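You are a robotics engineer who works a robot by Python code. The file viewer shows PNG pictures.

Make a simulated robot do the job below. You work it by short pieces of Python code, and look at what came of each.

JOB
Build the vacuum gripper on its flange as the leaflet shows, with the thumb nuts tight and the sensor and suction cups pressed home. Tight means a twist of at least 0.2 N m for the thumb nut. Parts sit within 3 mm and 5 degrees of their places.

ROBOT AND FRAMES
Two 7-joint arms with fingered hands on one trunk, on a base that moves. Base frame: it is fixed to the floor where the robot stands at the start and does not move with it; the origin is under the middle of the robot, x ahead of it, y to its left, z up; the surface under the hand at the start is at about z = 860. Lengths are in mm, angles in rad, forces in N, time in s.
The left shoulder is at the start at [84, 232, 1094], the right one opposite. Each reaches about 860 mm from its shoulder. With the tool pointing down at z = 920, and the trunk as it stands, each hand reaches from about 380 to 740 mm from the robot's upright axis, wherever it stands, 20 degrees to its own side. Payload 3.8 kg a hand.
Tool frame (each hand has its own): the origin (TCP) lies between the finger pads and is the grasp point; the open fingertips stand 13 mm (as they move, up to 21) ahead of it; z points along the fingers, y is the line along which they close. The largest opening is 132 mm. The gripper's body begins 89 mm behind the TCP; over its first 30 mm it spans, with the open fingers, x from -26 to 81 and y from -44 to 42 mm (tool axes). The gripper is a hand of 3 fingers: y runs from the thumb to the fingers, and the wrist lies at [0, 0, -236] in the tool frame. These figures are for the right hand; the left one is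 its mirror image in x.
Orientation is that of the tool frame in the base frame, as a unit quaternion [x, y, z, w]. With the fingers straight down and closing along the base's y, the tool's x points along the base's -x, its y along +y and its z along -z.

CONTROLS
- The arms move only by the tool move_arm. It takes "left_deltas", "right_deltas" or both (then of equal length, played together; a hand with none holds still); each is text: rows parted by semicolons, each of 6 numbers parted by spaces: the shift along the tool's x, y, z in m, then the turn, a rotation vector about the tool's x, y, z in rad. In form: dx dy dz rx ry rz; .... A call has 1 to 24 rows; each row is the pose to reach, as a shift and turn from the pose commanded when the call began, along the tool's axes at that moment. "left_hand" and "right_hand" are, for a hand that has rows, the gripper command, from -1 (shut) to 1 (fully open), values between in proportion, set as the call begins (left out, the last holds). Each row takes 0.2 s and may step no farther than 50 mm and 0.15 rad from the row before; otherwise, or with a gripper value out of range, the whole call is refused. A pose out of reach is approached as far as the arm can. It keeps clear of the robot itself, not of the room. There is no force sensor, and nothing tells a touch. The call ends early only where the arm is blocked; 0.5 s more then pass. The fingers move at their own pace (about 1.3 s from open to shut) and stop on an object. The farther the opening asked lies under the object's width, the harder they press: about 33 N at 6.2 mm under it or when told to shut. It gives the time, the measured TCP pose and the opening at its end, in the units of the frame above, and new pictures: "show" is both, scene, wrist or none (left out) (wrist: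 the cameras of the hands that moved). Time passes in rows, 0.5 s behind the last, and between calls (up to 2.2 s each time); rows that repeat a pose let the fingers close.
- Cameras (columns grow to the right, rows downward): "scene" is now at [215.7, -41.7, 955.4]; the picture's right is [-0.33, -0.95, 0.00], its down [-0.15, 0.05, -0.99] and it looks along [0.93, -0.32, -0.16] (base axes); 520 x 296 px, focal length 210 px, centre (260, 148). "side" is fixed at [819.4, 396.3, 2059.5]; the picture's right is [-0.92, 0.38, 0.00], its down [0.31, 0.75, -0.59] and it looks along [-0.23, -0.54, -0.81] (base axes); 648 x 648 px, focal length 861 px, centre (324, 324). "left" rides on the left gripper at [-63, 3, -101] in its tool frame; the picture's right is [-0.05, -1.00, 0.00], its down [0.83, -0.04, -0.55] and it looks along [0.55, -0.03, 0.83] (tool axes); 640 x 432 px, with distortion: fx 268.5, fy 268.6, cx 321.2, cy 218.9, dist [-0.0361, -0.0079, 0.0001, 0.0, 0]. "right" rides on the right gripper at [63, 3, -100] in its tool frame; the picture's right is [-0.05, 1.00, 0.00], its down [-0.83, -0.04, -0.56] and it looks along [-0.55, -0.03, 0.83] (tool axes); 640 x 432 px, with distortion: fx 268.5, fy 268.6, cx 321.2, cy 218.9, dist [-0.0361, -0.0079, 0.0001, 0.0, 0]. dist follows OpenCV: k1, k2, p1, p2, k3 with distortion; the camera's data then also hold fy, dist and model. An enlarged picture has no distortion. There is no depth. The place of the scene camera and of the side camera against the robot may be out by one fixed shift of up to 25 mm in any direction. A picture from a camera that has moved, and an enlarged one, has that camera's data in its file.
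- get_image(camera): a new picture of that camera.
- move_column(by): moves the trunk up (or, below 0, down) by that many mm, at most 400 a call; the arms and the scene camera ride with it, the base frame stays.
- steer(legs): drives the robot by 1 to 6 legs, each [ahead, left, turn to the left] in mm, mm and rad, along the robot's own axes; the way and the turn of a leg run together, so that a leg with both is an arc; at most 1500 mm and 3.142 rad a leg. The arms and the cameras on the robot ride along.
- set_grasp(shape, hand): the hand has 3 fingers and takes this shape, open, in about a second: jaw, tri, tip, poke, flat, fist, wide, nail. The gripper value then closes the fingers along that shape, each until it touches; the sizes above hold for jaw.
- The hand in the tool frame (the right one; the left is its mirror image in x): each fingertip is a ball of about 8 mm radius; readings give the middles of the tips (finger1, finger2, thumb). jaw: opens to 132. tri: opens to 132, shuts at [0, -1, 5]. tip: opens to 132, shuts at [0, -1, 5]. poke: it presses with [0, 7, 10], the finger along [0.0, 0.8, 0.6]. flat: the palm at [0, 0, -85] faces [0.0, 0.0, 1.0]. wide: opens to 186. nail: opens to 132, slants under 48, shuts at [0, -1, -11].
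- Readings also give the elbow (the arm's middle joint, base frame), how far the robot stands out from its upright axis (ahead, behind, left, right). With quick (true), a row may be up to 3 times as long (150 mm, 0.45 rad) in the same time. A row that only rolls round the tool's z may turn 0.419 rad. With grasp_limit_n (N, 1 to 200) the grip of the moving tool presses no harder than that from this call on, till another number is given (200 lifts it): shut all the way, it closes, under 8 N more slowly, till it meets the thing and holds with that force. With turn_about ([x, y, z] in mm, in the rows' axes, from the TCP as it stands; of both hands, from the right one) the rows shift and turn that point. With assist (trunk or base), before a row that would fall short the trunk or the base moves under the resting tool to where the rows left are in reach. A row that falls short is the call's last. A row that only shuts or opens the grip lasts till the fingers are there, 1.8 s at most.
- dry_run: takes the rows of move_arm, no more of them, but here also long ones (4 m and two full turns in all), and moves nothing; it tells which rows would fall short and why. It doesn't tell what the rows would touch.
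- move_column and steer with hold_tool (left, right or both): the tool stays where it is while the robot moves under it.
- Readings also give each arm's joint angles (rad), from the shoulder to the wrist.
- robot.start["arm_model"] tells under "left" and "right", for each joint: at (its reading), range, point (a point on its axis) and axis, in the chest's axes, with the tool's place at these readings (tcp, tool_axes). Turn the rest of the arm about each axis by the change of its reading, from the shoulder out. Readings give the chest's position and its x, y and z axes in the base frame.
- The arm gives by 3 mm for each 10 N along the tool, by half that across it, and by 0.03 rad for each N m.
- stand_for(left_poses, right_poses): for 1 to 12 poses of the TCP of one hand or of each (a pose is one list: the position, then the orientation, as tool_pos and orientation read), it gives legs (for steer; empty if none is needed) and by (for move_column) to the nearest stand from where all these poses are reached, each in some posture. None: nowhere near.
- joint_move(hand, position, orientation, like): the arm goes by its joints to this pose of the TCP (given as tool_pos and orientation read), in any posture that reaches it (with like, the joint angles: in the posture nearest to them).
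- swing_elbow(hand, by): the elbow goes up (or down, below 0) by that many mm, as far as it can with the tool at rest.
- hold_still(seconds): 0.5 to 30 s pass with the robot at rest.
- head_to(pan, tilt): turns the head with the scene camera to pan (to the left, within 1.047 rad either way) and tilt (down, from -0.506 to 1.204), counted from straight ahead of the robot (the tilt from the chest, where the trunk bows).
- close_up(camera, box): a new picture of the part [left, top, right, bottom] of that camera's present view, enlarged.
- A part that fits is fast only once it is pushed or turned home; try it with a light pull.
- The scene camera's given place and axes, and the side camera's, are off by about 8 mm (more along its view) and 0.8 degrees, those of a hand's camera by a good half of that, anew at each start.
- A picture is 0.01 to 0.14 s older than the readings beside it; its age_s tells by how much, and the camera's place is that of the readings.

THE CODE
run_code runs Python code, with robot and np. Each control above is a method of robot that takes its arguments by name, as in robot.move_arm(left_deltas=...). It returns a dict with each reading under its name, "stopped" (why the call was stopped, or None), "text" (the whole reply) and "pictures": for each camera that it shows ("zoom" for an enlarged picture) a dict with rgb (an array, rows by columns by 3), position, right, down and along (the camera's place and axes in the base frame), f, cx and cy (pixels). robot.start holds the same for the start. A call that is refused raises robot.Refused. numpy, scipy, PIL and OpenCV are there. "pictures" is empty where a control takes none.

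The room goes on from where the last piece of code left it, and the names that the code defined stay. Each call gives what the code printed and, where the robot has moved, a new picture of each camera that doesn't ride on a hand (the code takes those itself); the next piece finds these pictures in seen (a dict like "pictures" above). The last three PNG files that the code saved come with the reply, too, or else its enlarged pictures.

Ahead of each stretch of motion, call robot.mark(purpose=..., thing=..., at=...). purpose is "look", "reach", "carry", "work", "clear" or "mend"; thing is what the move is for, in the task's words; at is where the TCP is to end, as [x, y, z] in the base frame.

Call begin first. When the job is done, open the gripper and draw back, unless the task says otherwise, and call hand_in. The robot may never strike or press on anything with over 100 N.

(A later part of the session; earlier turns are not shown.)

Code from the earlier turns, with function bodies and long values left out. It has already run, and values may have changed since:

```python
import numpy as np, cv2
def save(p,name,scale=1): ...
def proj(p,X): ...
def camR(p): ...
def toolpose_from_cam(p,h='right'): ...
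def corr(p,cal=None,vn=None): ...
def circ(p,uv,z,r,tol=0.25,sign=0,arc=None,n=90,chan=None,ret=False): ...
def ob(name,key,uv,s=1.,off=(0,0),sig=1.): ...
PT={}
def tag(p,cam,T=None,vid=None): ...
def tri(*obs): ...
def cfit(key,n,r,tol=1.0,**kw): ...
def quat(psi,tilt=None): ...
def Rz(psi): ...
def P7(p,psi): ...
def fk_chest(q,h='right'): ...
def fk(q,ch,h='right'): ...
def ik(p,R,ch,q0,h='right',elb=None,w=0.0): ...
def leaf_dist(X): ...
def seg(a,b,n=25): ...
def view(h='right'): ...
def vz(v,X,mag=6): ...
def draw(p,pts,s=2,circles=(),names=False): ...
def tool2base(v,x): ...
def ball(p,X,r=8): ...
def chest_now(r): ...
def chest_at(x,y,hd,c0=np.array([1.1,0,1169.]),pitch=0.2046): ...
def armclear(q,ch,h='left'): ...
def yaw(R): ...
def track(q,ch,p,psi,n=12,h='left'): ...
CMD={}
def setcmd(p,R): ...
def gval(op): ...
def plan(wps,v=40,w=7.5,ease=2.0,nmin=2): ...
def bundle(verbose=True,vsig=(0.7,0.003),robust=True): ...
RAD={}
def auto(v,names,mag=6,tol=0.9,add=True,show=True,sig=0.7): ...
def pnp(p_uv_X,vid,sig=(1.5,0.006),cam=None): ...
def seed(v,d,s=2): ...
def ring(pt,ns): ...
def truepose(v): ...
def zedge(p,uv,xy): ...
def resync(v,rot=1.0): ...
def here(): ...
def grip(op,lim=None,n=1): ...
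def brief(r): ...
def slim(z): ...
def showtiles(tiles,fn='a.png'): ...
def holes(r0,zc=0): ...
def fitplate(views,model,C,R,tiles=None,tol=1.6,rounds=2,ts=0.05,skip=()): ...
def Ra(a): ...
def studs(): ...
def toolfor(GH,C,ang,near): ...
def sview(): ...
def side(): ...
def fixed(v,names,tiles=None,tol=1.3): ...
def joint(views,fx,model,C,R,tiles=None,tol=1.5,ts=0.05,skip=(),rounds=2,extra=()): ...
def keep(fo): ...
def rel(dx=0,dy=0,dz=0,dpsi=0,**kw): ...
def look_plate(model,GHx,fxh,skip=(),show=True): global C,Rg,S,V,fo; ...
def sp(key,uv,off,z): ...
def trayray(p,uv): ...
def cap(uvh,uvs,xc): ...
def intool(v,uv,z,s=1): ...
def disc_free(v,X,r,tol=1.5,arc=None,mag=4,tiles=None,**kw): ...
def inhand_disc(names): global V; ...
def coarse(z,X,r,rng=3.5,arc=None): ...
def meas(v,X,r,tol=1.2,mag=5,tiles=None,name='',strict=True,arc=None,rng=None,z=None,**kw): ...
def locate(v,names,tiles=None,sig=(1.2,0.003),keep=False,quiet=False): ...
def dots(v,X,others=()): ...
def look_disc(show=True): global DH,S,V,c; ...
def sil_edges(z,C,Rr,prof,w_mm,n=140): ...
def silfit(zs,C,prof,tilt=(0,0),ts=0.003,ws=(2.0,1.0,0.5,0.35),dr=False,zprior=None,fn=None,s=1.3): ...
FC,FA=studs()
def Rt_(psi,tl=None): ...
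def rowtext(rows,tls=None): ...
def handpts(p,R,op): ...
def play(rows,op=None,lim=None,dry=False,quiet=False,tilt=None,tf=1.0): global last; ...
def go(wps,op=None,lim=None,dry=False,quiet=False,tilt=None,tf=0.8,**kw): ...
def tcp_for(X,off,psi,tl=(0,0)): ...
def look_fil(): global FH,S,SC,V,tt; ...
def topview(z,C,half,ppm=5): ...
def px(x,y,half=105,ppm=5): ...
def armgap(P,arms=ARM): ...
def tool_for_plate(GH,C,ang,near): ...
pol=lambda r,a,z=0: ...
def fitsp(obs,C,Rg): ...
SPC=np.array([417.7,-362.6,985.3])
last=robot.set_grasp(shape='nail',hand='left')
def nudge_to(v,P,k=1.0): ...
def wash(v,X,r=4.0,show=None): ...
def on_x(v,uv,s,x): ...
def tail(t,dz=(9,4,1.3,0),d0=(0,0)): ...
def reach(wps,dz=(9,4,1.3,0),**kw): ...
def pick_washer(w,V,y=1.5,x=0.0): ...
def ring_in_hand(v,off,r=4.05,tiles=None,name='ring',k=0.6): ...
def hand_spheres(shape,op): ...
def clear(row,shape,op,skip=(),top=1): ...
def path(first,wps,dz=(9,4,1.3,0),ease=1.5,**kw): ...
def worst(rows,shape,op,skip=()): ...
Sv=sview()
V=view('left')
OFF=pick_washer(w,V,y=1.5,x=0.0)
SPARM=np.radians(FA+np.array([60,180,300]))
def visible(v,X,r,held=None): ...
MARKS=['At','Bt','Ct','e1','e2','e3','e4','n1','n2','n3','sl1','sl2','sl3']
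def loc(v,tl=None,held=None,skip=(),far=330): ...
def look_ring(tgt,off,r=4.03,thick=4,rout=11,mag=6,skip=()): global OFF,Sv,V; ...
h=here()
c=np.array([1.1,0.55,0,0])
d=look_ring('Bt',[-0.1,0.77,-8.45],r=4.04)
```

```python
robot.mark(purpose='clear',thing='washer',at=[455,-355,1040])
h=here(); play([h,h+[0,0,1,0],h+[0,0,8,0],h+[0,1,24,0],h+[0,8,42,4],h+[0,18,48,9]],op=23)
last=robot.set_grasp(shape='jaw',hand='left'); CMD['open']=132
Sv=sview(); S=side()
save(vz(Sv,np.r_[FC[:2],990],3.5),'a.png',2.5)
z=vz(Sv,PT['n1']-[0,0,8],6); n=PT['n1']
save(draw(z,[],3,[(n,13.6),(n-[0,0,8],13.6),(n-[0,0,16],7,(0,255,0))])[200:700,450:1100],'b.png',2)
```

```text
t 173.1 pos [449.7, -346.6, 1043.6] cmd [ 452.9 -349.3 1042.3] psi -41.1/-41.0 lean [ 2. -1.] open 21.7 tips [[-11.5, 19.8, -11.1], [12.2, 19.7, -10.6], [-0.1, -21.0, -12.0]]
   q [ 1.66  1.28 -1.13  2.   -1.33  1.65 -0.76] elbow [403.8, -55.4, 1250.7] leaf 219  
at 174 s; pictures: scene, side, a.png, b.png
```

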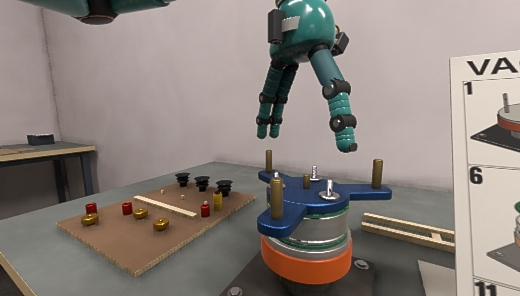

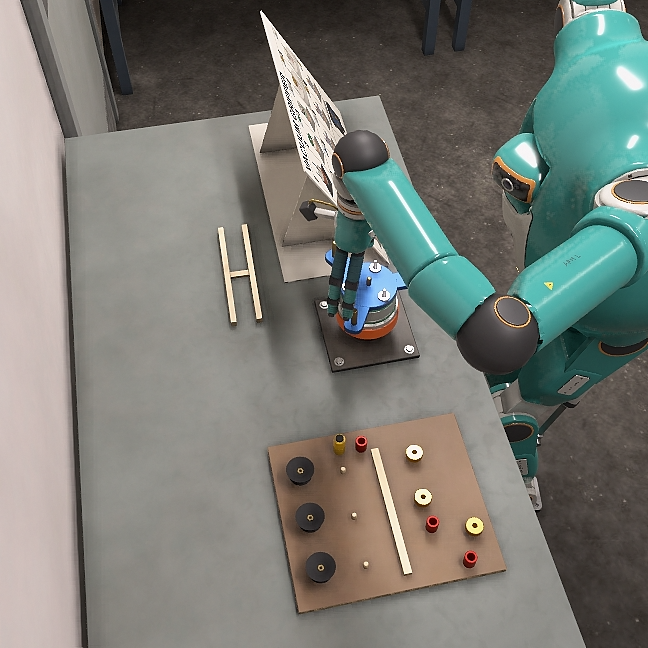

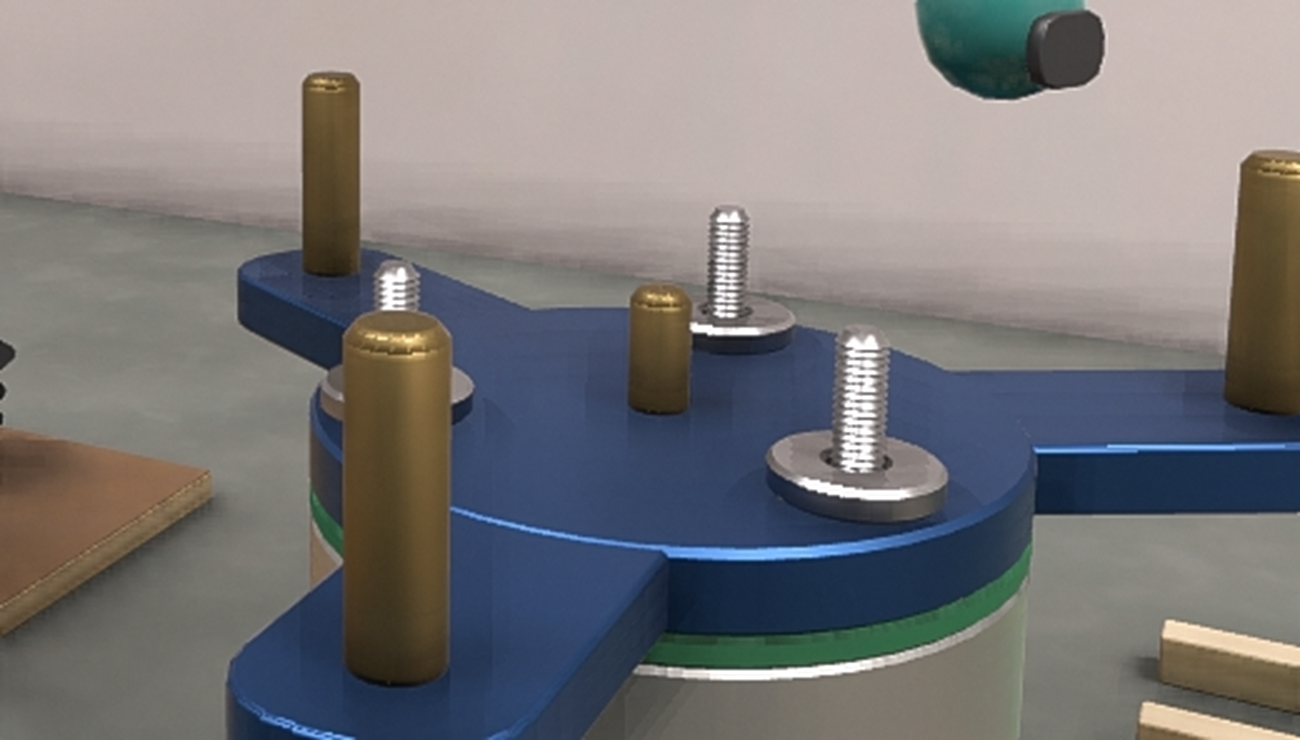

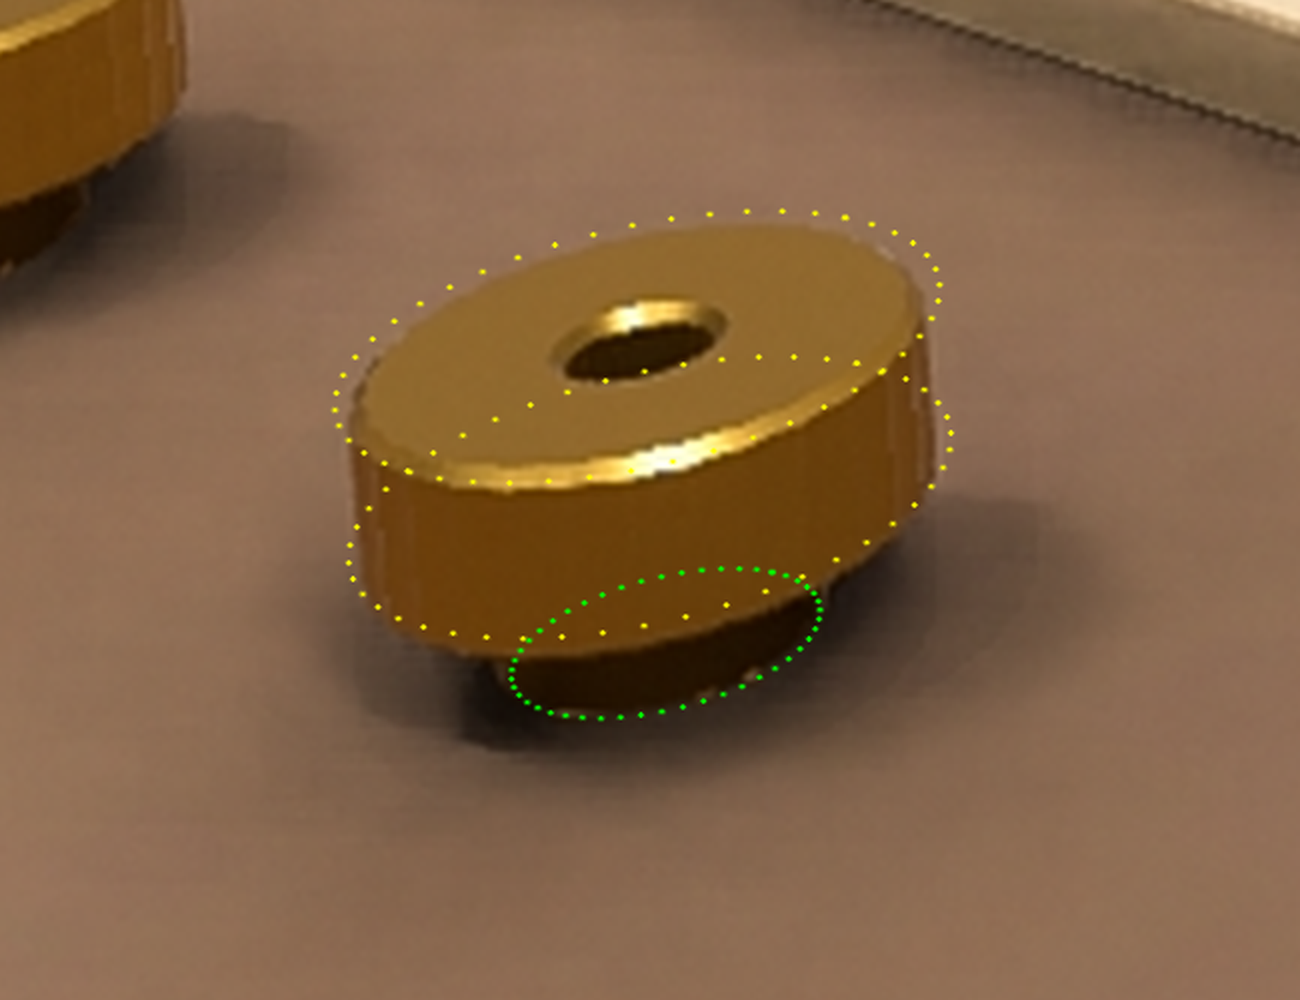

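```python
n=PT['n1']; PS=45
print([(ps,clear(np.r_[n[:2],886,ps],'jaw',38,['n1'])) for ps in(30,45,60)])
robot.mark(purpose='reach',thing='thumb nut',at=[451,-110,886])
rows=path([],[(452,-290,1042,-22),(451,-170,985,18),(n[0],n[1]-0.8,901,PS)],w=8.3,dz=(6,2,0))
print(len(rows),worst(rows,'jaw',38,['n1']),worst(rows[:3],'jaw',110,['n1']))
play(rows,op=38,lim=12)
V=view('left'); tl=[]; loc(V,tl); p,R=truepose(V); print('nut in tool',R.T@(n-p))
save(draw(vz(V,p+[0,0,5],2.2),[p+R@np.array([0,0,0]),'n1'],2),'a.png'); showtiles(tl,'b.png')
```

```text
[(30, [(19.0, 'n2')]), (45, [(16.5, 'strip1')]), (60, [(13.2, 'strip3')])]
15 (13.0, 'Pc') (25.2, 'Pc')
t 177.5 pos [451.7, -112.0, 900.7] cmd [ 451.1 -110.6  901. ] psi 44.8/45.0 lean [0. 0.] open 37.9 tips [[-12.5, 26.8, 4.9], [11.7, 26.8, 5.3], [0.2, -27.9, 4.1]]
   q [ 1.17  1.9  -1.32  2.16 -1.49  1.12  0.18] elbow [273.9, 95.4, 1266.3] leaf 389  
located ['e3', 'n1', 'n2', 'sl1'] corr [-0.5  -0.23 -0.54] [-0.52  1.08  0.94] rms 0.09 pos [ 452.42 -110.92  900.17] psi 44.79 lean [-1.45 -0.79] cmd [ 451.14 -110.61  901.     45.  ]
nut in tool [ 0.11  1.69 14.09]
at 177 s; pictures: scene, side, a.png, b.png
```

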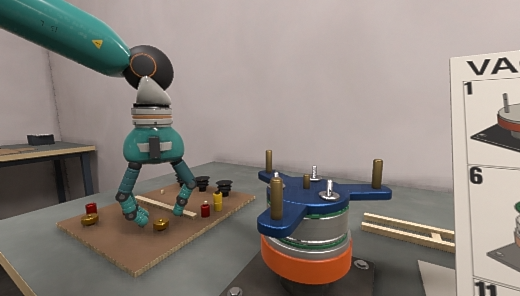

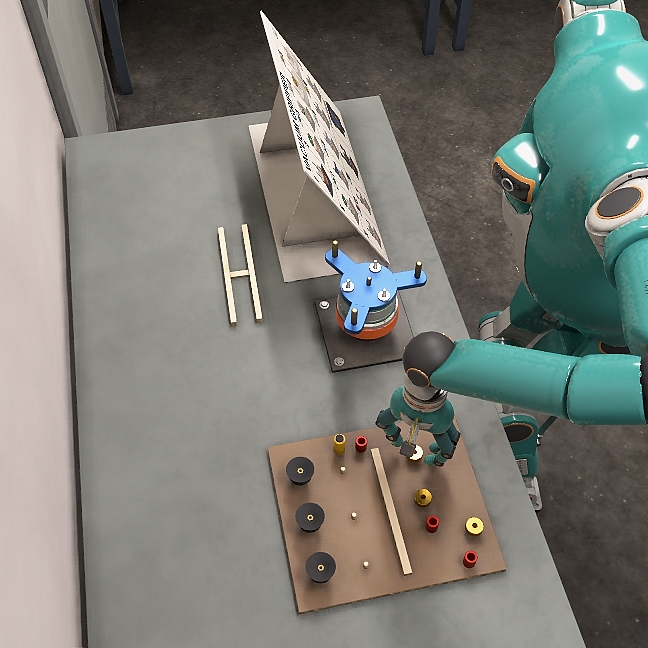

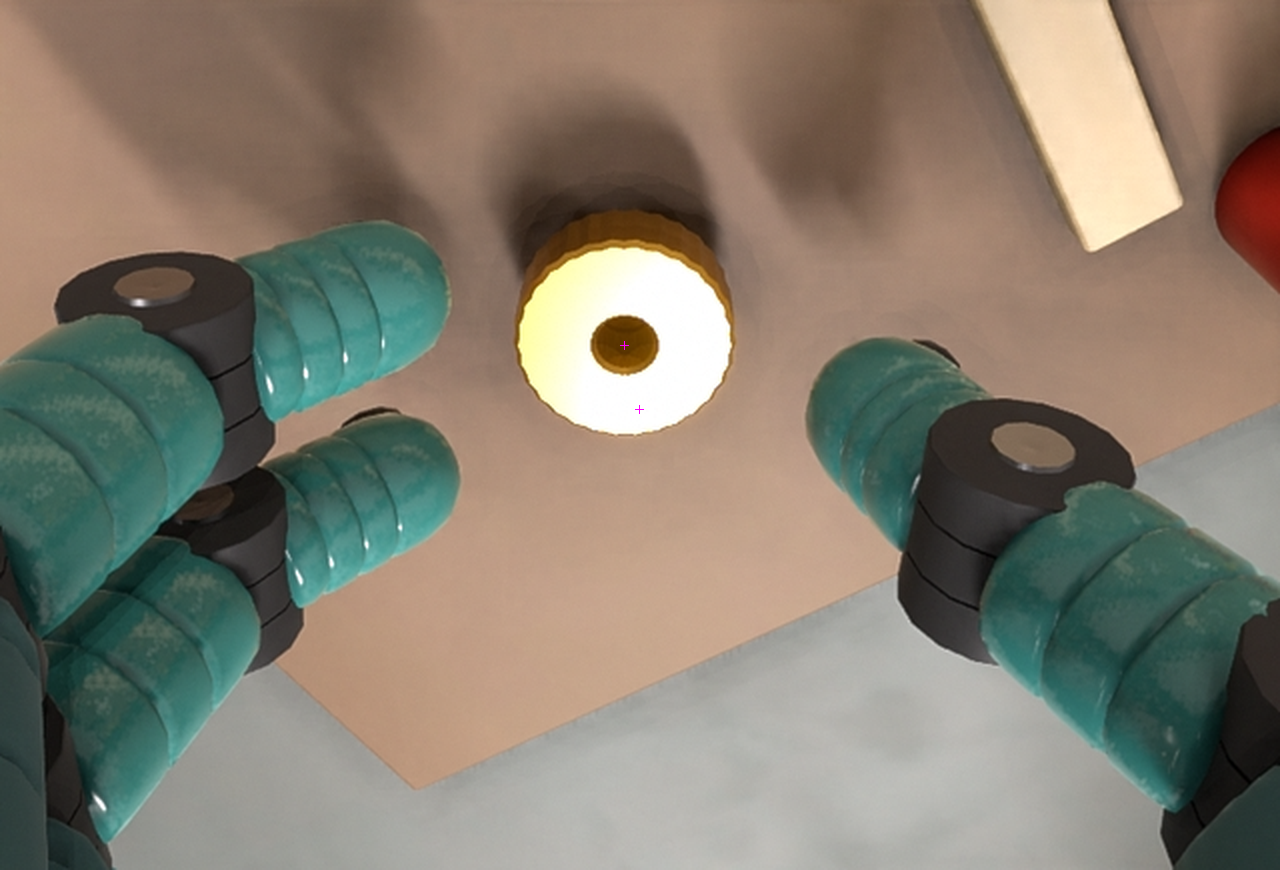

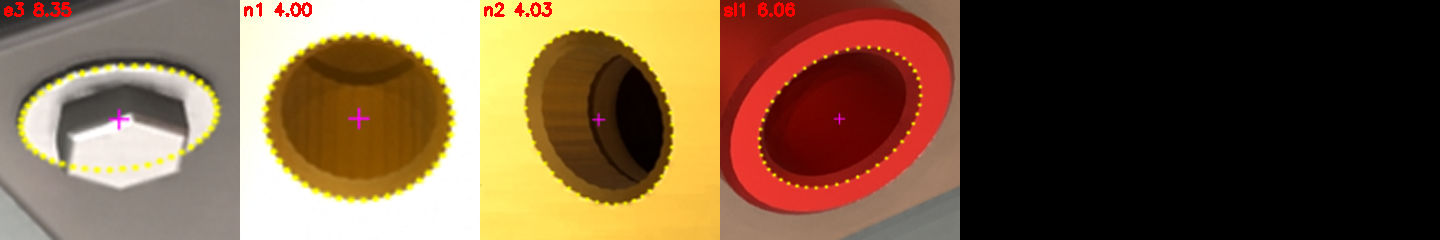

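```python
def pick(X,V,z,y=0.0,lim=12,op=0,n=3,k=0.85):
    want=np.array(X)-Rz(CMD['psi'])@np.array([0,y,0]); want[2]=z
    t=nudge_to(V,want); h=here(); t[:2]=h[:2]+(t[:2]-h[:2])*k
    play([np.r_[t[:2],h[2]+(t[2]-h[2])*s,t[3]] for s in(0.2,0.55,0.85,1)],quiet=True)
    play([t]*n,op=op,lim=lim)
pick(n,V,885.8)
V=view('left'); tl=[]; MARKS.remove('n1'); loc(V,tl); OFF,m=ring_in_hand(V,[0,0,-0.3],4.02,tl); print('in hand',OFF,m['r'])
p,R=truepose(V); Sv=sview()
save(draw(vz(V,p+[0,0,5],3),[m['C']],1.5),'a.png'); save(vz(Sv,p+[0,0,8],4),'b.png',2.5)
```

```text
t 180.2 pos [449.7, -110.9, 889.1] cmd [ 450.  -109.7  886.6] psi 44.8/45.0 lean [-1.  2.] open 15.7 tips [[-12.4, 15.5, 6.3], [11.4, 14.6, 4.6], [0.7, -18.7, 4.4]]
   q [ 1.15  1.89 -1.33  2.16 -1.51  1.09  0.19] elbow [276.8, 90.2, 1262.1] leaf 390  
located ['n2', 'sl1'] corr [-0.85 -1.01 -0.53] [-0.03  0.13 -0.31] rms 0.02 pos [ 450.56 -109.53  887.12] psi 44.82 lean [0.47 0.18] cmd [ 450.04 -109.66  886.63   45.  ]
in hand [-1.01  1.83  0.16] 3.9906112427336735
at 180 s; pictures: scene, side, a.png, b.png
```

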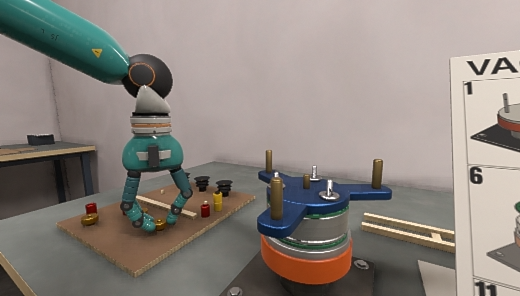

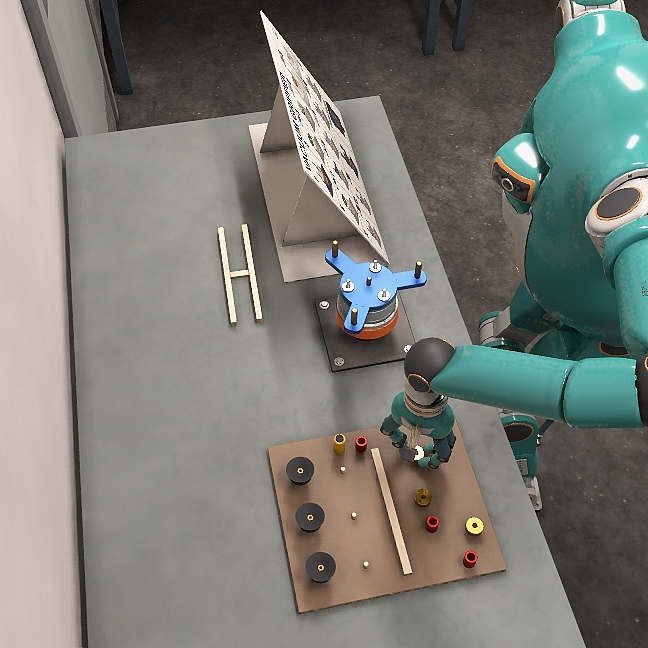

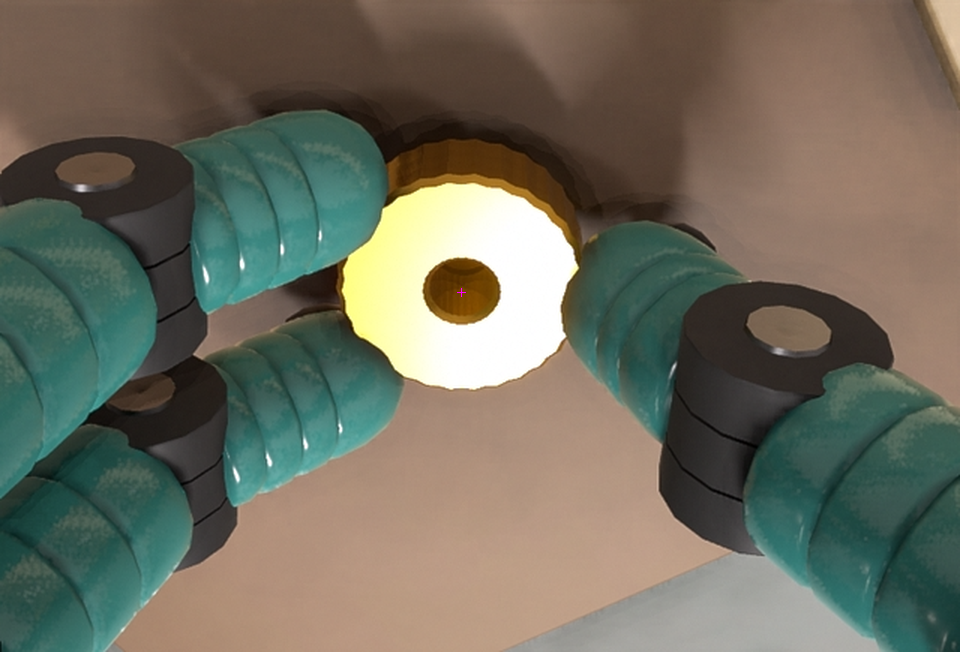

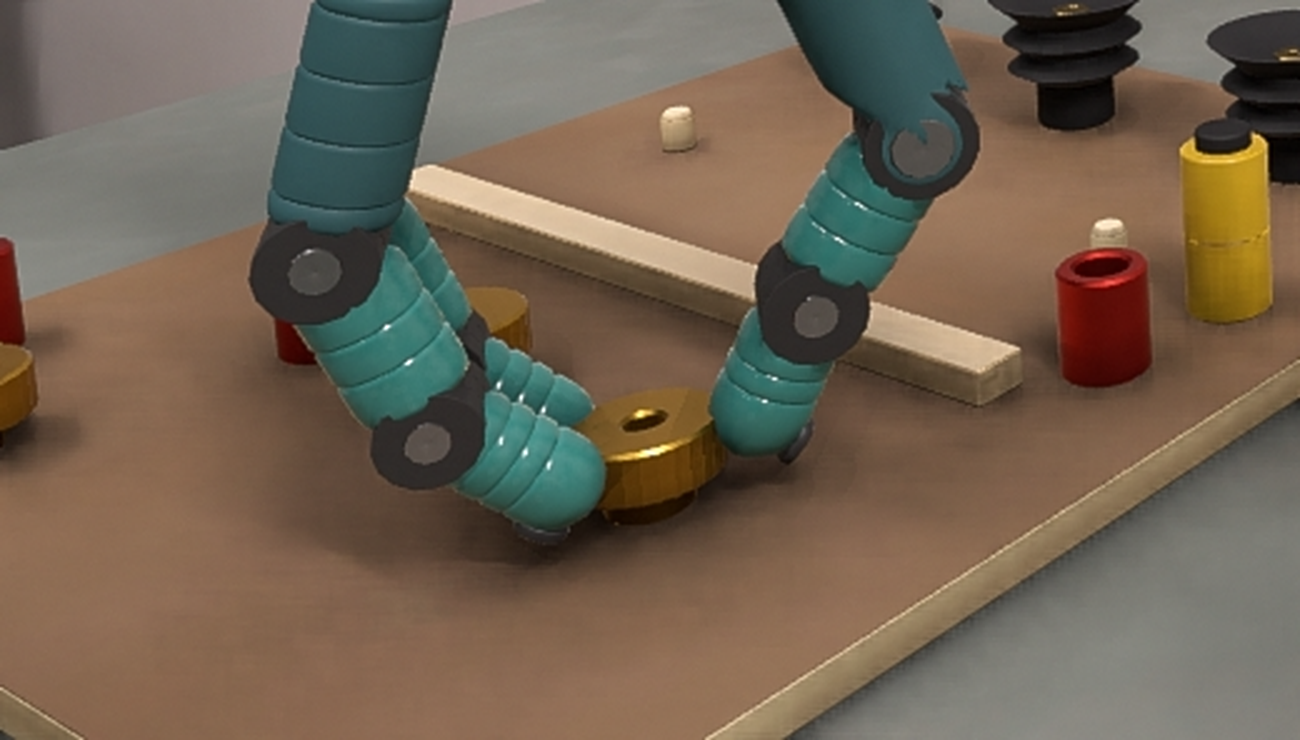

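```python
robot.mark(purpose='carry',thing='thumb nut',at=[396,-388,1018])
OFF=np.array([-0.8,1.83,0.5]); NH=15.8
h=here(); t=tcp_for(PT['At']+[0,0,NH+4],OFF,150)+[0.3,0.6,0,0]
rows=path([h+[0,0,3,0],h+[0,0,12,3]],[(446,-135,950,70),(425,-240,1030,103),(402,-350,1050,135),t],w=8.4,dz=(7,3,1,0))
print(len(rows),worst(rows[3:],'jaw',16,['n1']))
play(rows)
d=look_ring('At',OFF,r=4.01,thick=NH,rout=16,mag=4)
```

```text
20 (14.2, 'P0')
t 184.7 pos [395.3, -384.9, 1026.2] cmd [ 397.9 -386.1 1024.8] psi 150.0/150.0 lean [-4.  1.] open 16.2 tips [[-12.4, 15.5, 6.3], [11.4, 14.6, 4.6], [0.7, -18.7, 4.4]]
   q [ 1.73  1.17 -1.24  2.11 -1.33  1.57  2.79] elbow [419.9, -87.1, 1257.7] leaf 193  
located ['Ct', 'e3', 'e4'] corr [ 0.77 -0.31 -0.09] [-2.67 -1.51 -0.49] rms 0.18 pos [ 395.69 -383.07 1024.24] psi 149.97 lean [-0.73  1.88] cmd [ 397.86 -386.09 1024.85  150.  ]
in hand [-1.08  2.07 -0.15] r 4.05 res 0.03 | bottom centre minus target [-2.22  3.56  4.05]
at 185 s; pictures: scene, side, b.png, a.png
```

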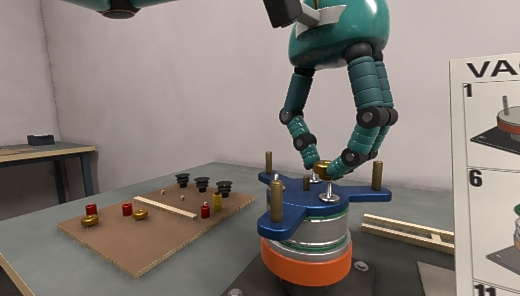

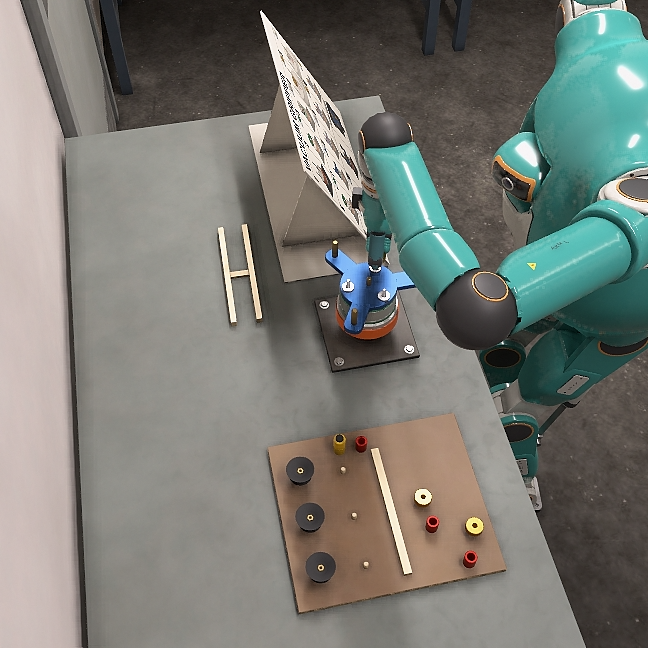

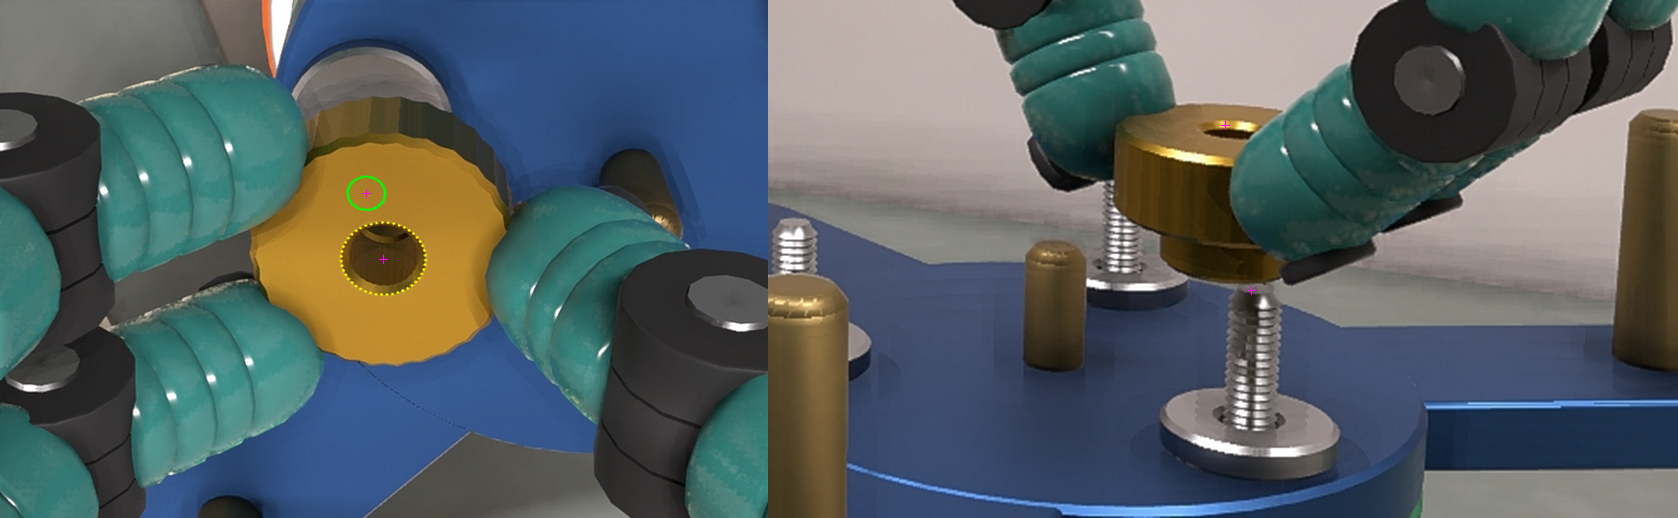

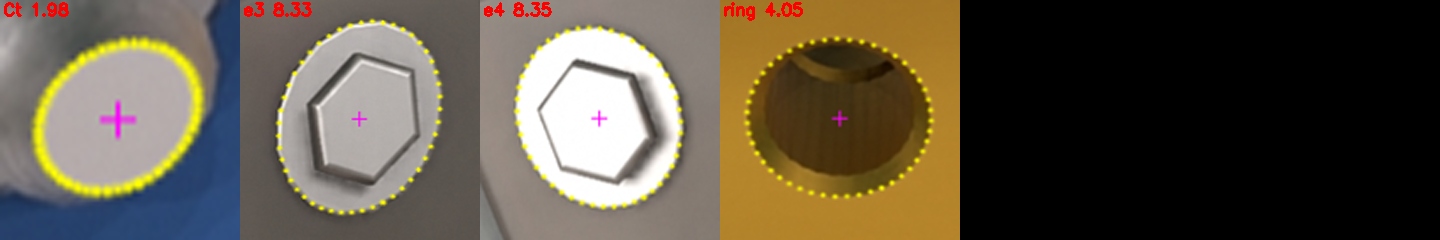

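```python
ERR=[]
def logerr(v): p,R=truepose(v); ERR.append(np.r_[here(),p-CMD['p']])
logerr(V)
h=here(); c=np.r_[-d[:2]*0.85,0,0]
play([h+c*0.5+[0,0,-0.5,0],h+c*0.9+[0,0,-1.4,0],h+c+[0,0,-2.6,0]])
d=look_ring('At',OFF,r=4.01,thick=NH,rout=16,mag=4); logerr(V)
```

```text
t 185.6 pos [397.2, -389.1, 1023.6] cmd [ 399.7 -389.1 1022.2] psi 150.0/150.0 lean [-4.  1.] open 16.2 tips [[-12.4, 15.5, 6.3], [11.4, 14.6, 4.6], [0.7, -18.7, 4.4]]
   q [ 1.73  1.16 -1.24  2.1  -1.34  1.56  2.78] elbow [418.8, -90.9, 1254.2] leaf 188  
located ['Ct', 'e3', 'e4'] corr [-0.29 -1.38 -1.25] [-1.01 -1.7   0.16] rms 0.12 pos [ 397.89 -386.84 1021.81] psi 149.95 lean [-0.74  2.09] cmd [ 399.75 -389.11 1022.25  150.  ]
in hand [-1.25  2.05 -0.49] r 4.03 res 0.03 | bottom centre minus target [-0.17 -0.12  1.95]
at 186 s; pictures: scene, side, b.png, a.png
```

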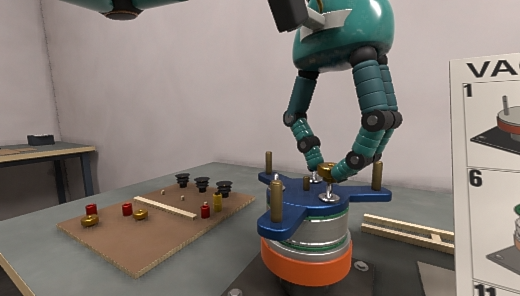

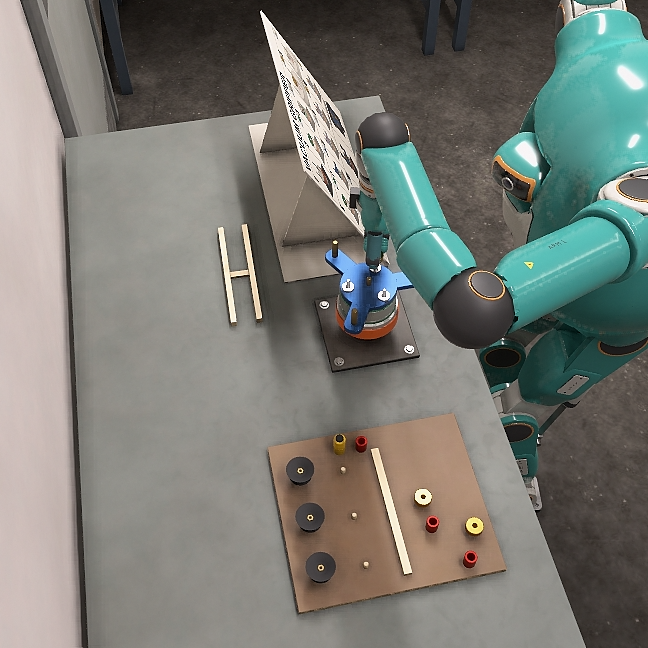

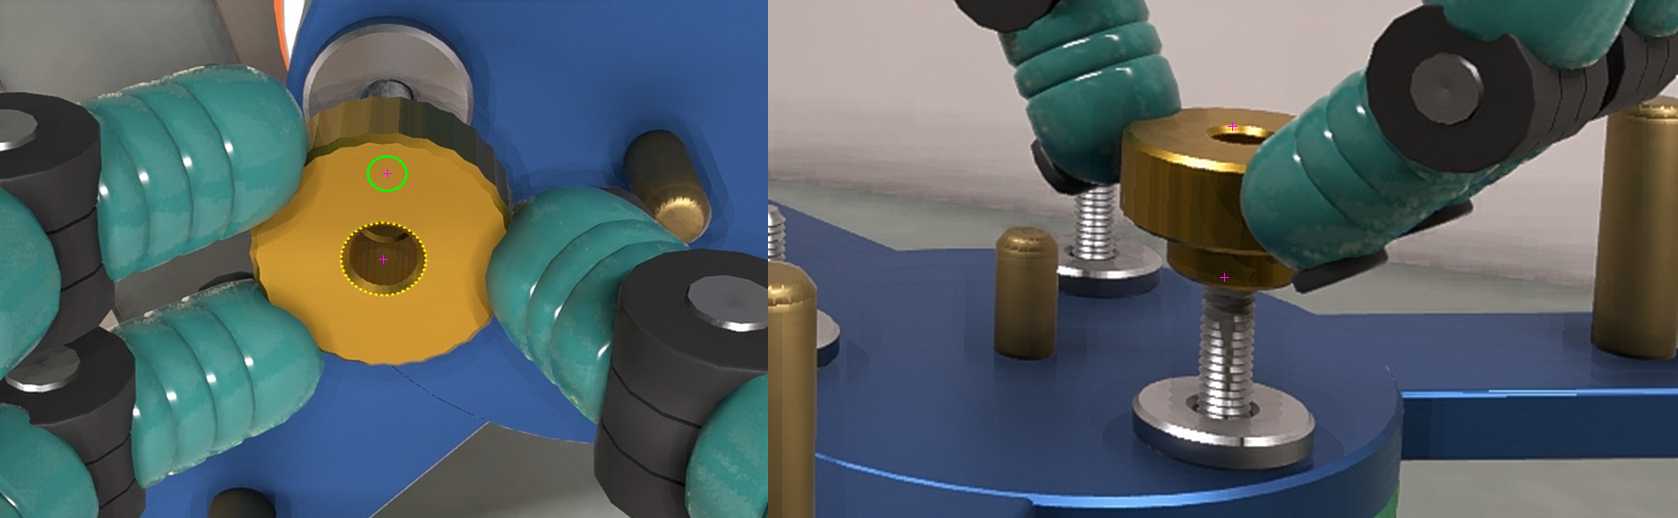

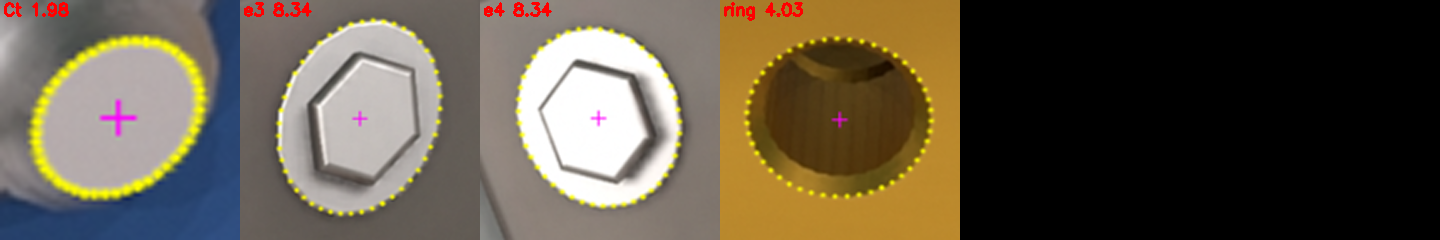

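```python
h=here(); c=np.array([0.1,0.35,0,0])
play([h+c+[0,0,-z,0] for z in(1,2.3,3.6,5)])
d=look_ring('At',OFF,r=4.02,thick=NH,rout=16,mag=4); logerr(V)
```

```text
t 186.7 pos [397.4, -388.1, 1018.6] cmd [ 399.8 -388.8 1017.2] psi 150.0/150.0 lean [-4.  1.] open 16.2 tips [[-12.4, 15.5, 6.3], [11.4, 14.6, 4.6], [0.7, -18.7, 4.4]]
   q [ 1.72  1.16 -1.24  2.1  -1.35  1.56  2.79] elbow [419.5, -88.9, 1252.0] leaf 186  
located ['Ct', 'e3', 'e4'] corr [-0.42 -0.76 -0.83] [-2.64 -1.35  0.15] rms 0.15 pos [ 397.29 -386.19 1017.45] psi 149.96 lean [0.15 2.64] cmd [ 399.85 -388.76 1017.25  150.  ]
in hand [-1.21  2.05 -0.45] r 4.02 res 0.03 | bottom centre minus target [-0.73  0.52 -2.46]
at 187 s; pictures: scene, side, b.png, a.png
```

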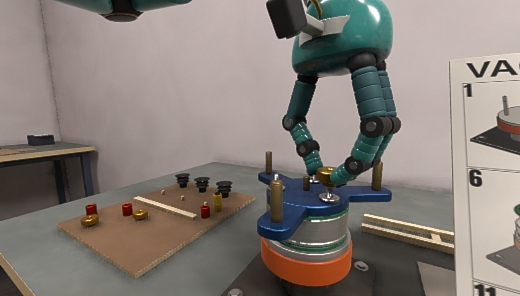

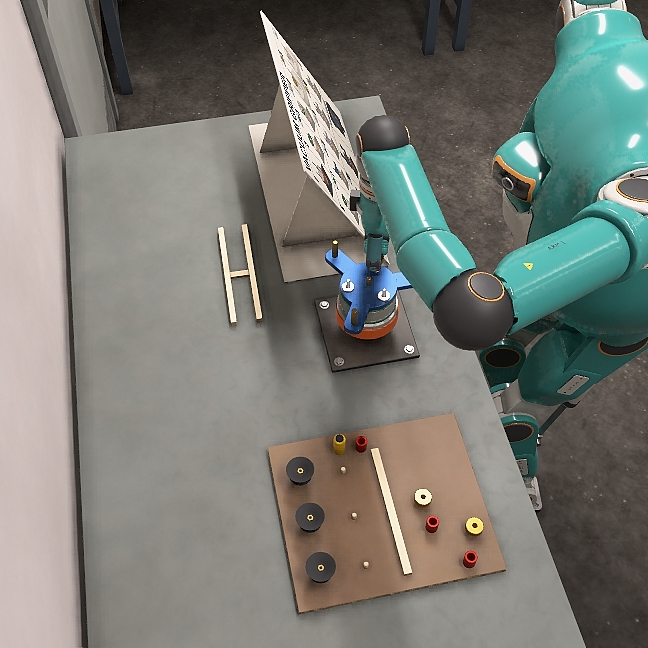

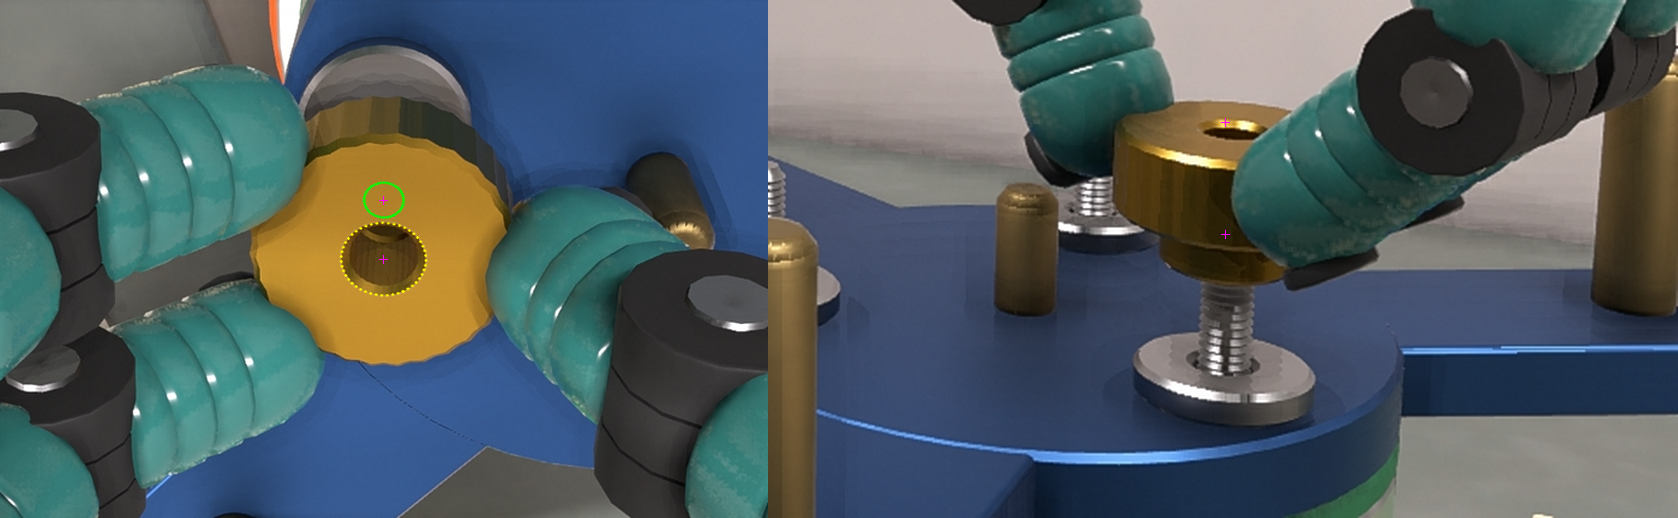

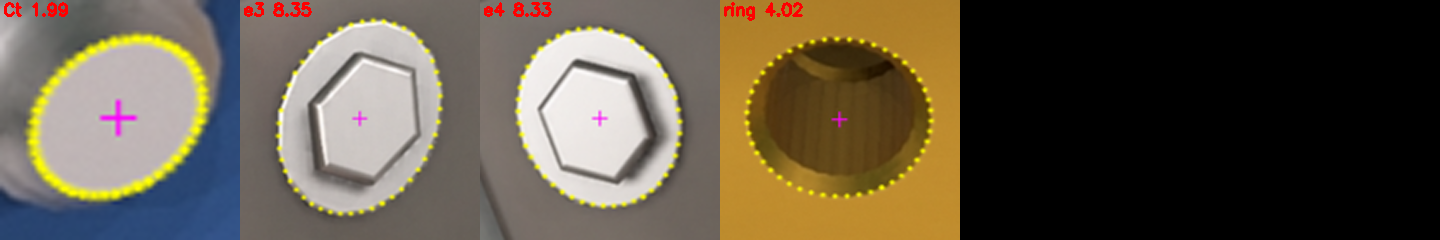

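```python
h=here(); c=np.array([0.2,-0.15,0,0])
play([h+c+[0,0,-z,0] for z in(1.2,2.5,3.8,5)])
d=look_ring('At',OFF,r=4.01,thick=NH,rout=16,mag=4); logerr(V)
```

```text
t 187.8 pos [397.2, -389.8, 1013.5] cmd [ 400.  -388.9 1012.2] psi 150.0/150.0 lean [-4.  1.] open 16.2 tips [[-12.4, 15.5, 6.3], [11.4, 14.6, 4.6], [0.7, -18.7, 4.4]]
   q [ 1.71  1.16 -1.25  2.11 -1.36  1.55  2.79] elbow [421.2, -91.2, 1251.7] leaf 182  
located ['Ct', 'e3', 'e4'] corr [-0.39 -1.37 -0.81] [-0.01 -1.11 -0.48] rms 0.16 pos [ 397.76 -386.23 1012.81] psi 149.99 lean [-1.03  1.41] cmd [ 400.05 -388.91 1012.25  150.  ]
in hand [-1.15  2.06 -0.33] r 4.00 res 0.03 | bottom centre minus target [-0.21  0.43 -7.21]
at 188 s; pictures: scene, side, b.png, a.png
```

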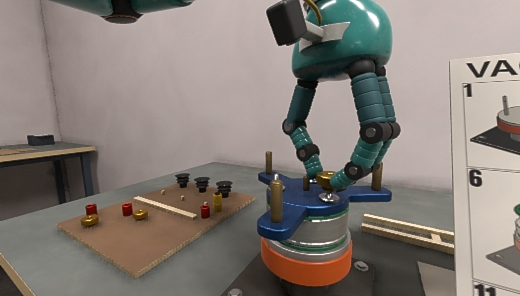

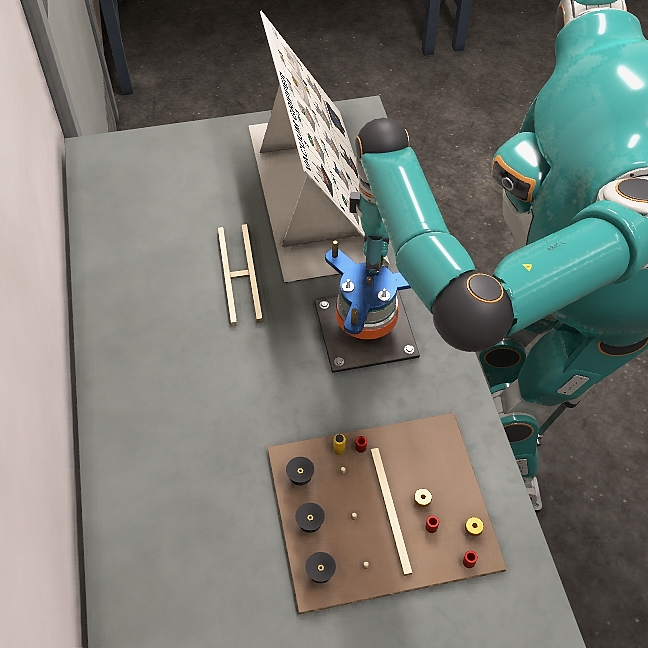

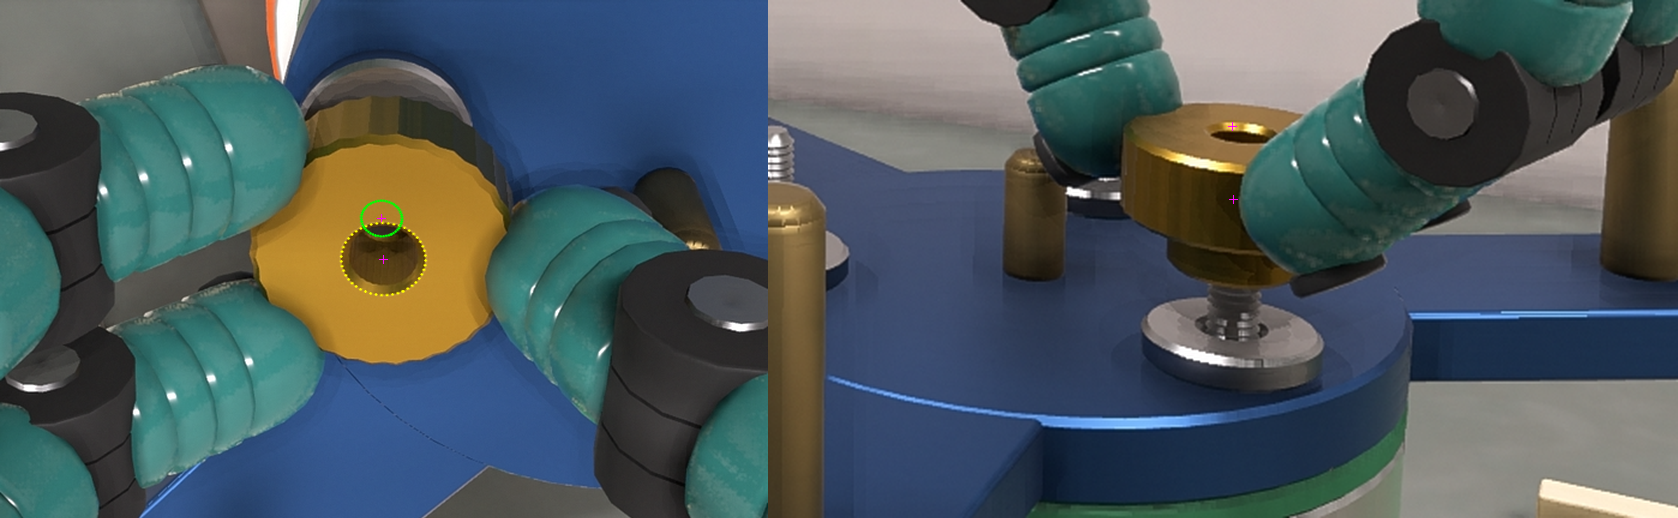

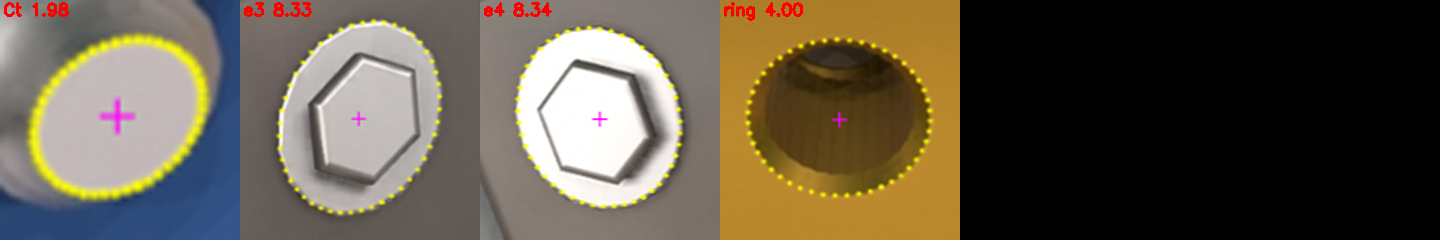

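```python
p,R=truepose(V)
za=vz(Sv,p+[0,0,15],3); zb=vz(V,p+R@np.array([0,0,-8]),1.7)
H=hand_spheres('jaw',16.2)
def drawsph(z,H,p,R,s):
    im=draw(z,[],s); q=corr(z)
    for x in H:
        X=p+R@x[:3]; u=proj(q,X)*s; rr=x[3]*q['f']/((X-q['position'])@q['along'])*s
        cv2.circle(im,(int(u[0]),int(u[1])),int(rr),(255,255,0),1)
    return im
save(drawsph(za,H[[0,7,14,21,28,35,42,49,56]],p,R,2.5),'a.png'); save(drawsph(zb,H[[0,7,14,21,28,35,42,49,56]],p,R,2),'b.png')
```

```text
at 188 s; pictures: a.png, b.png
```

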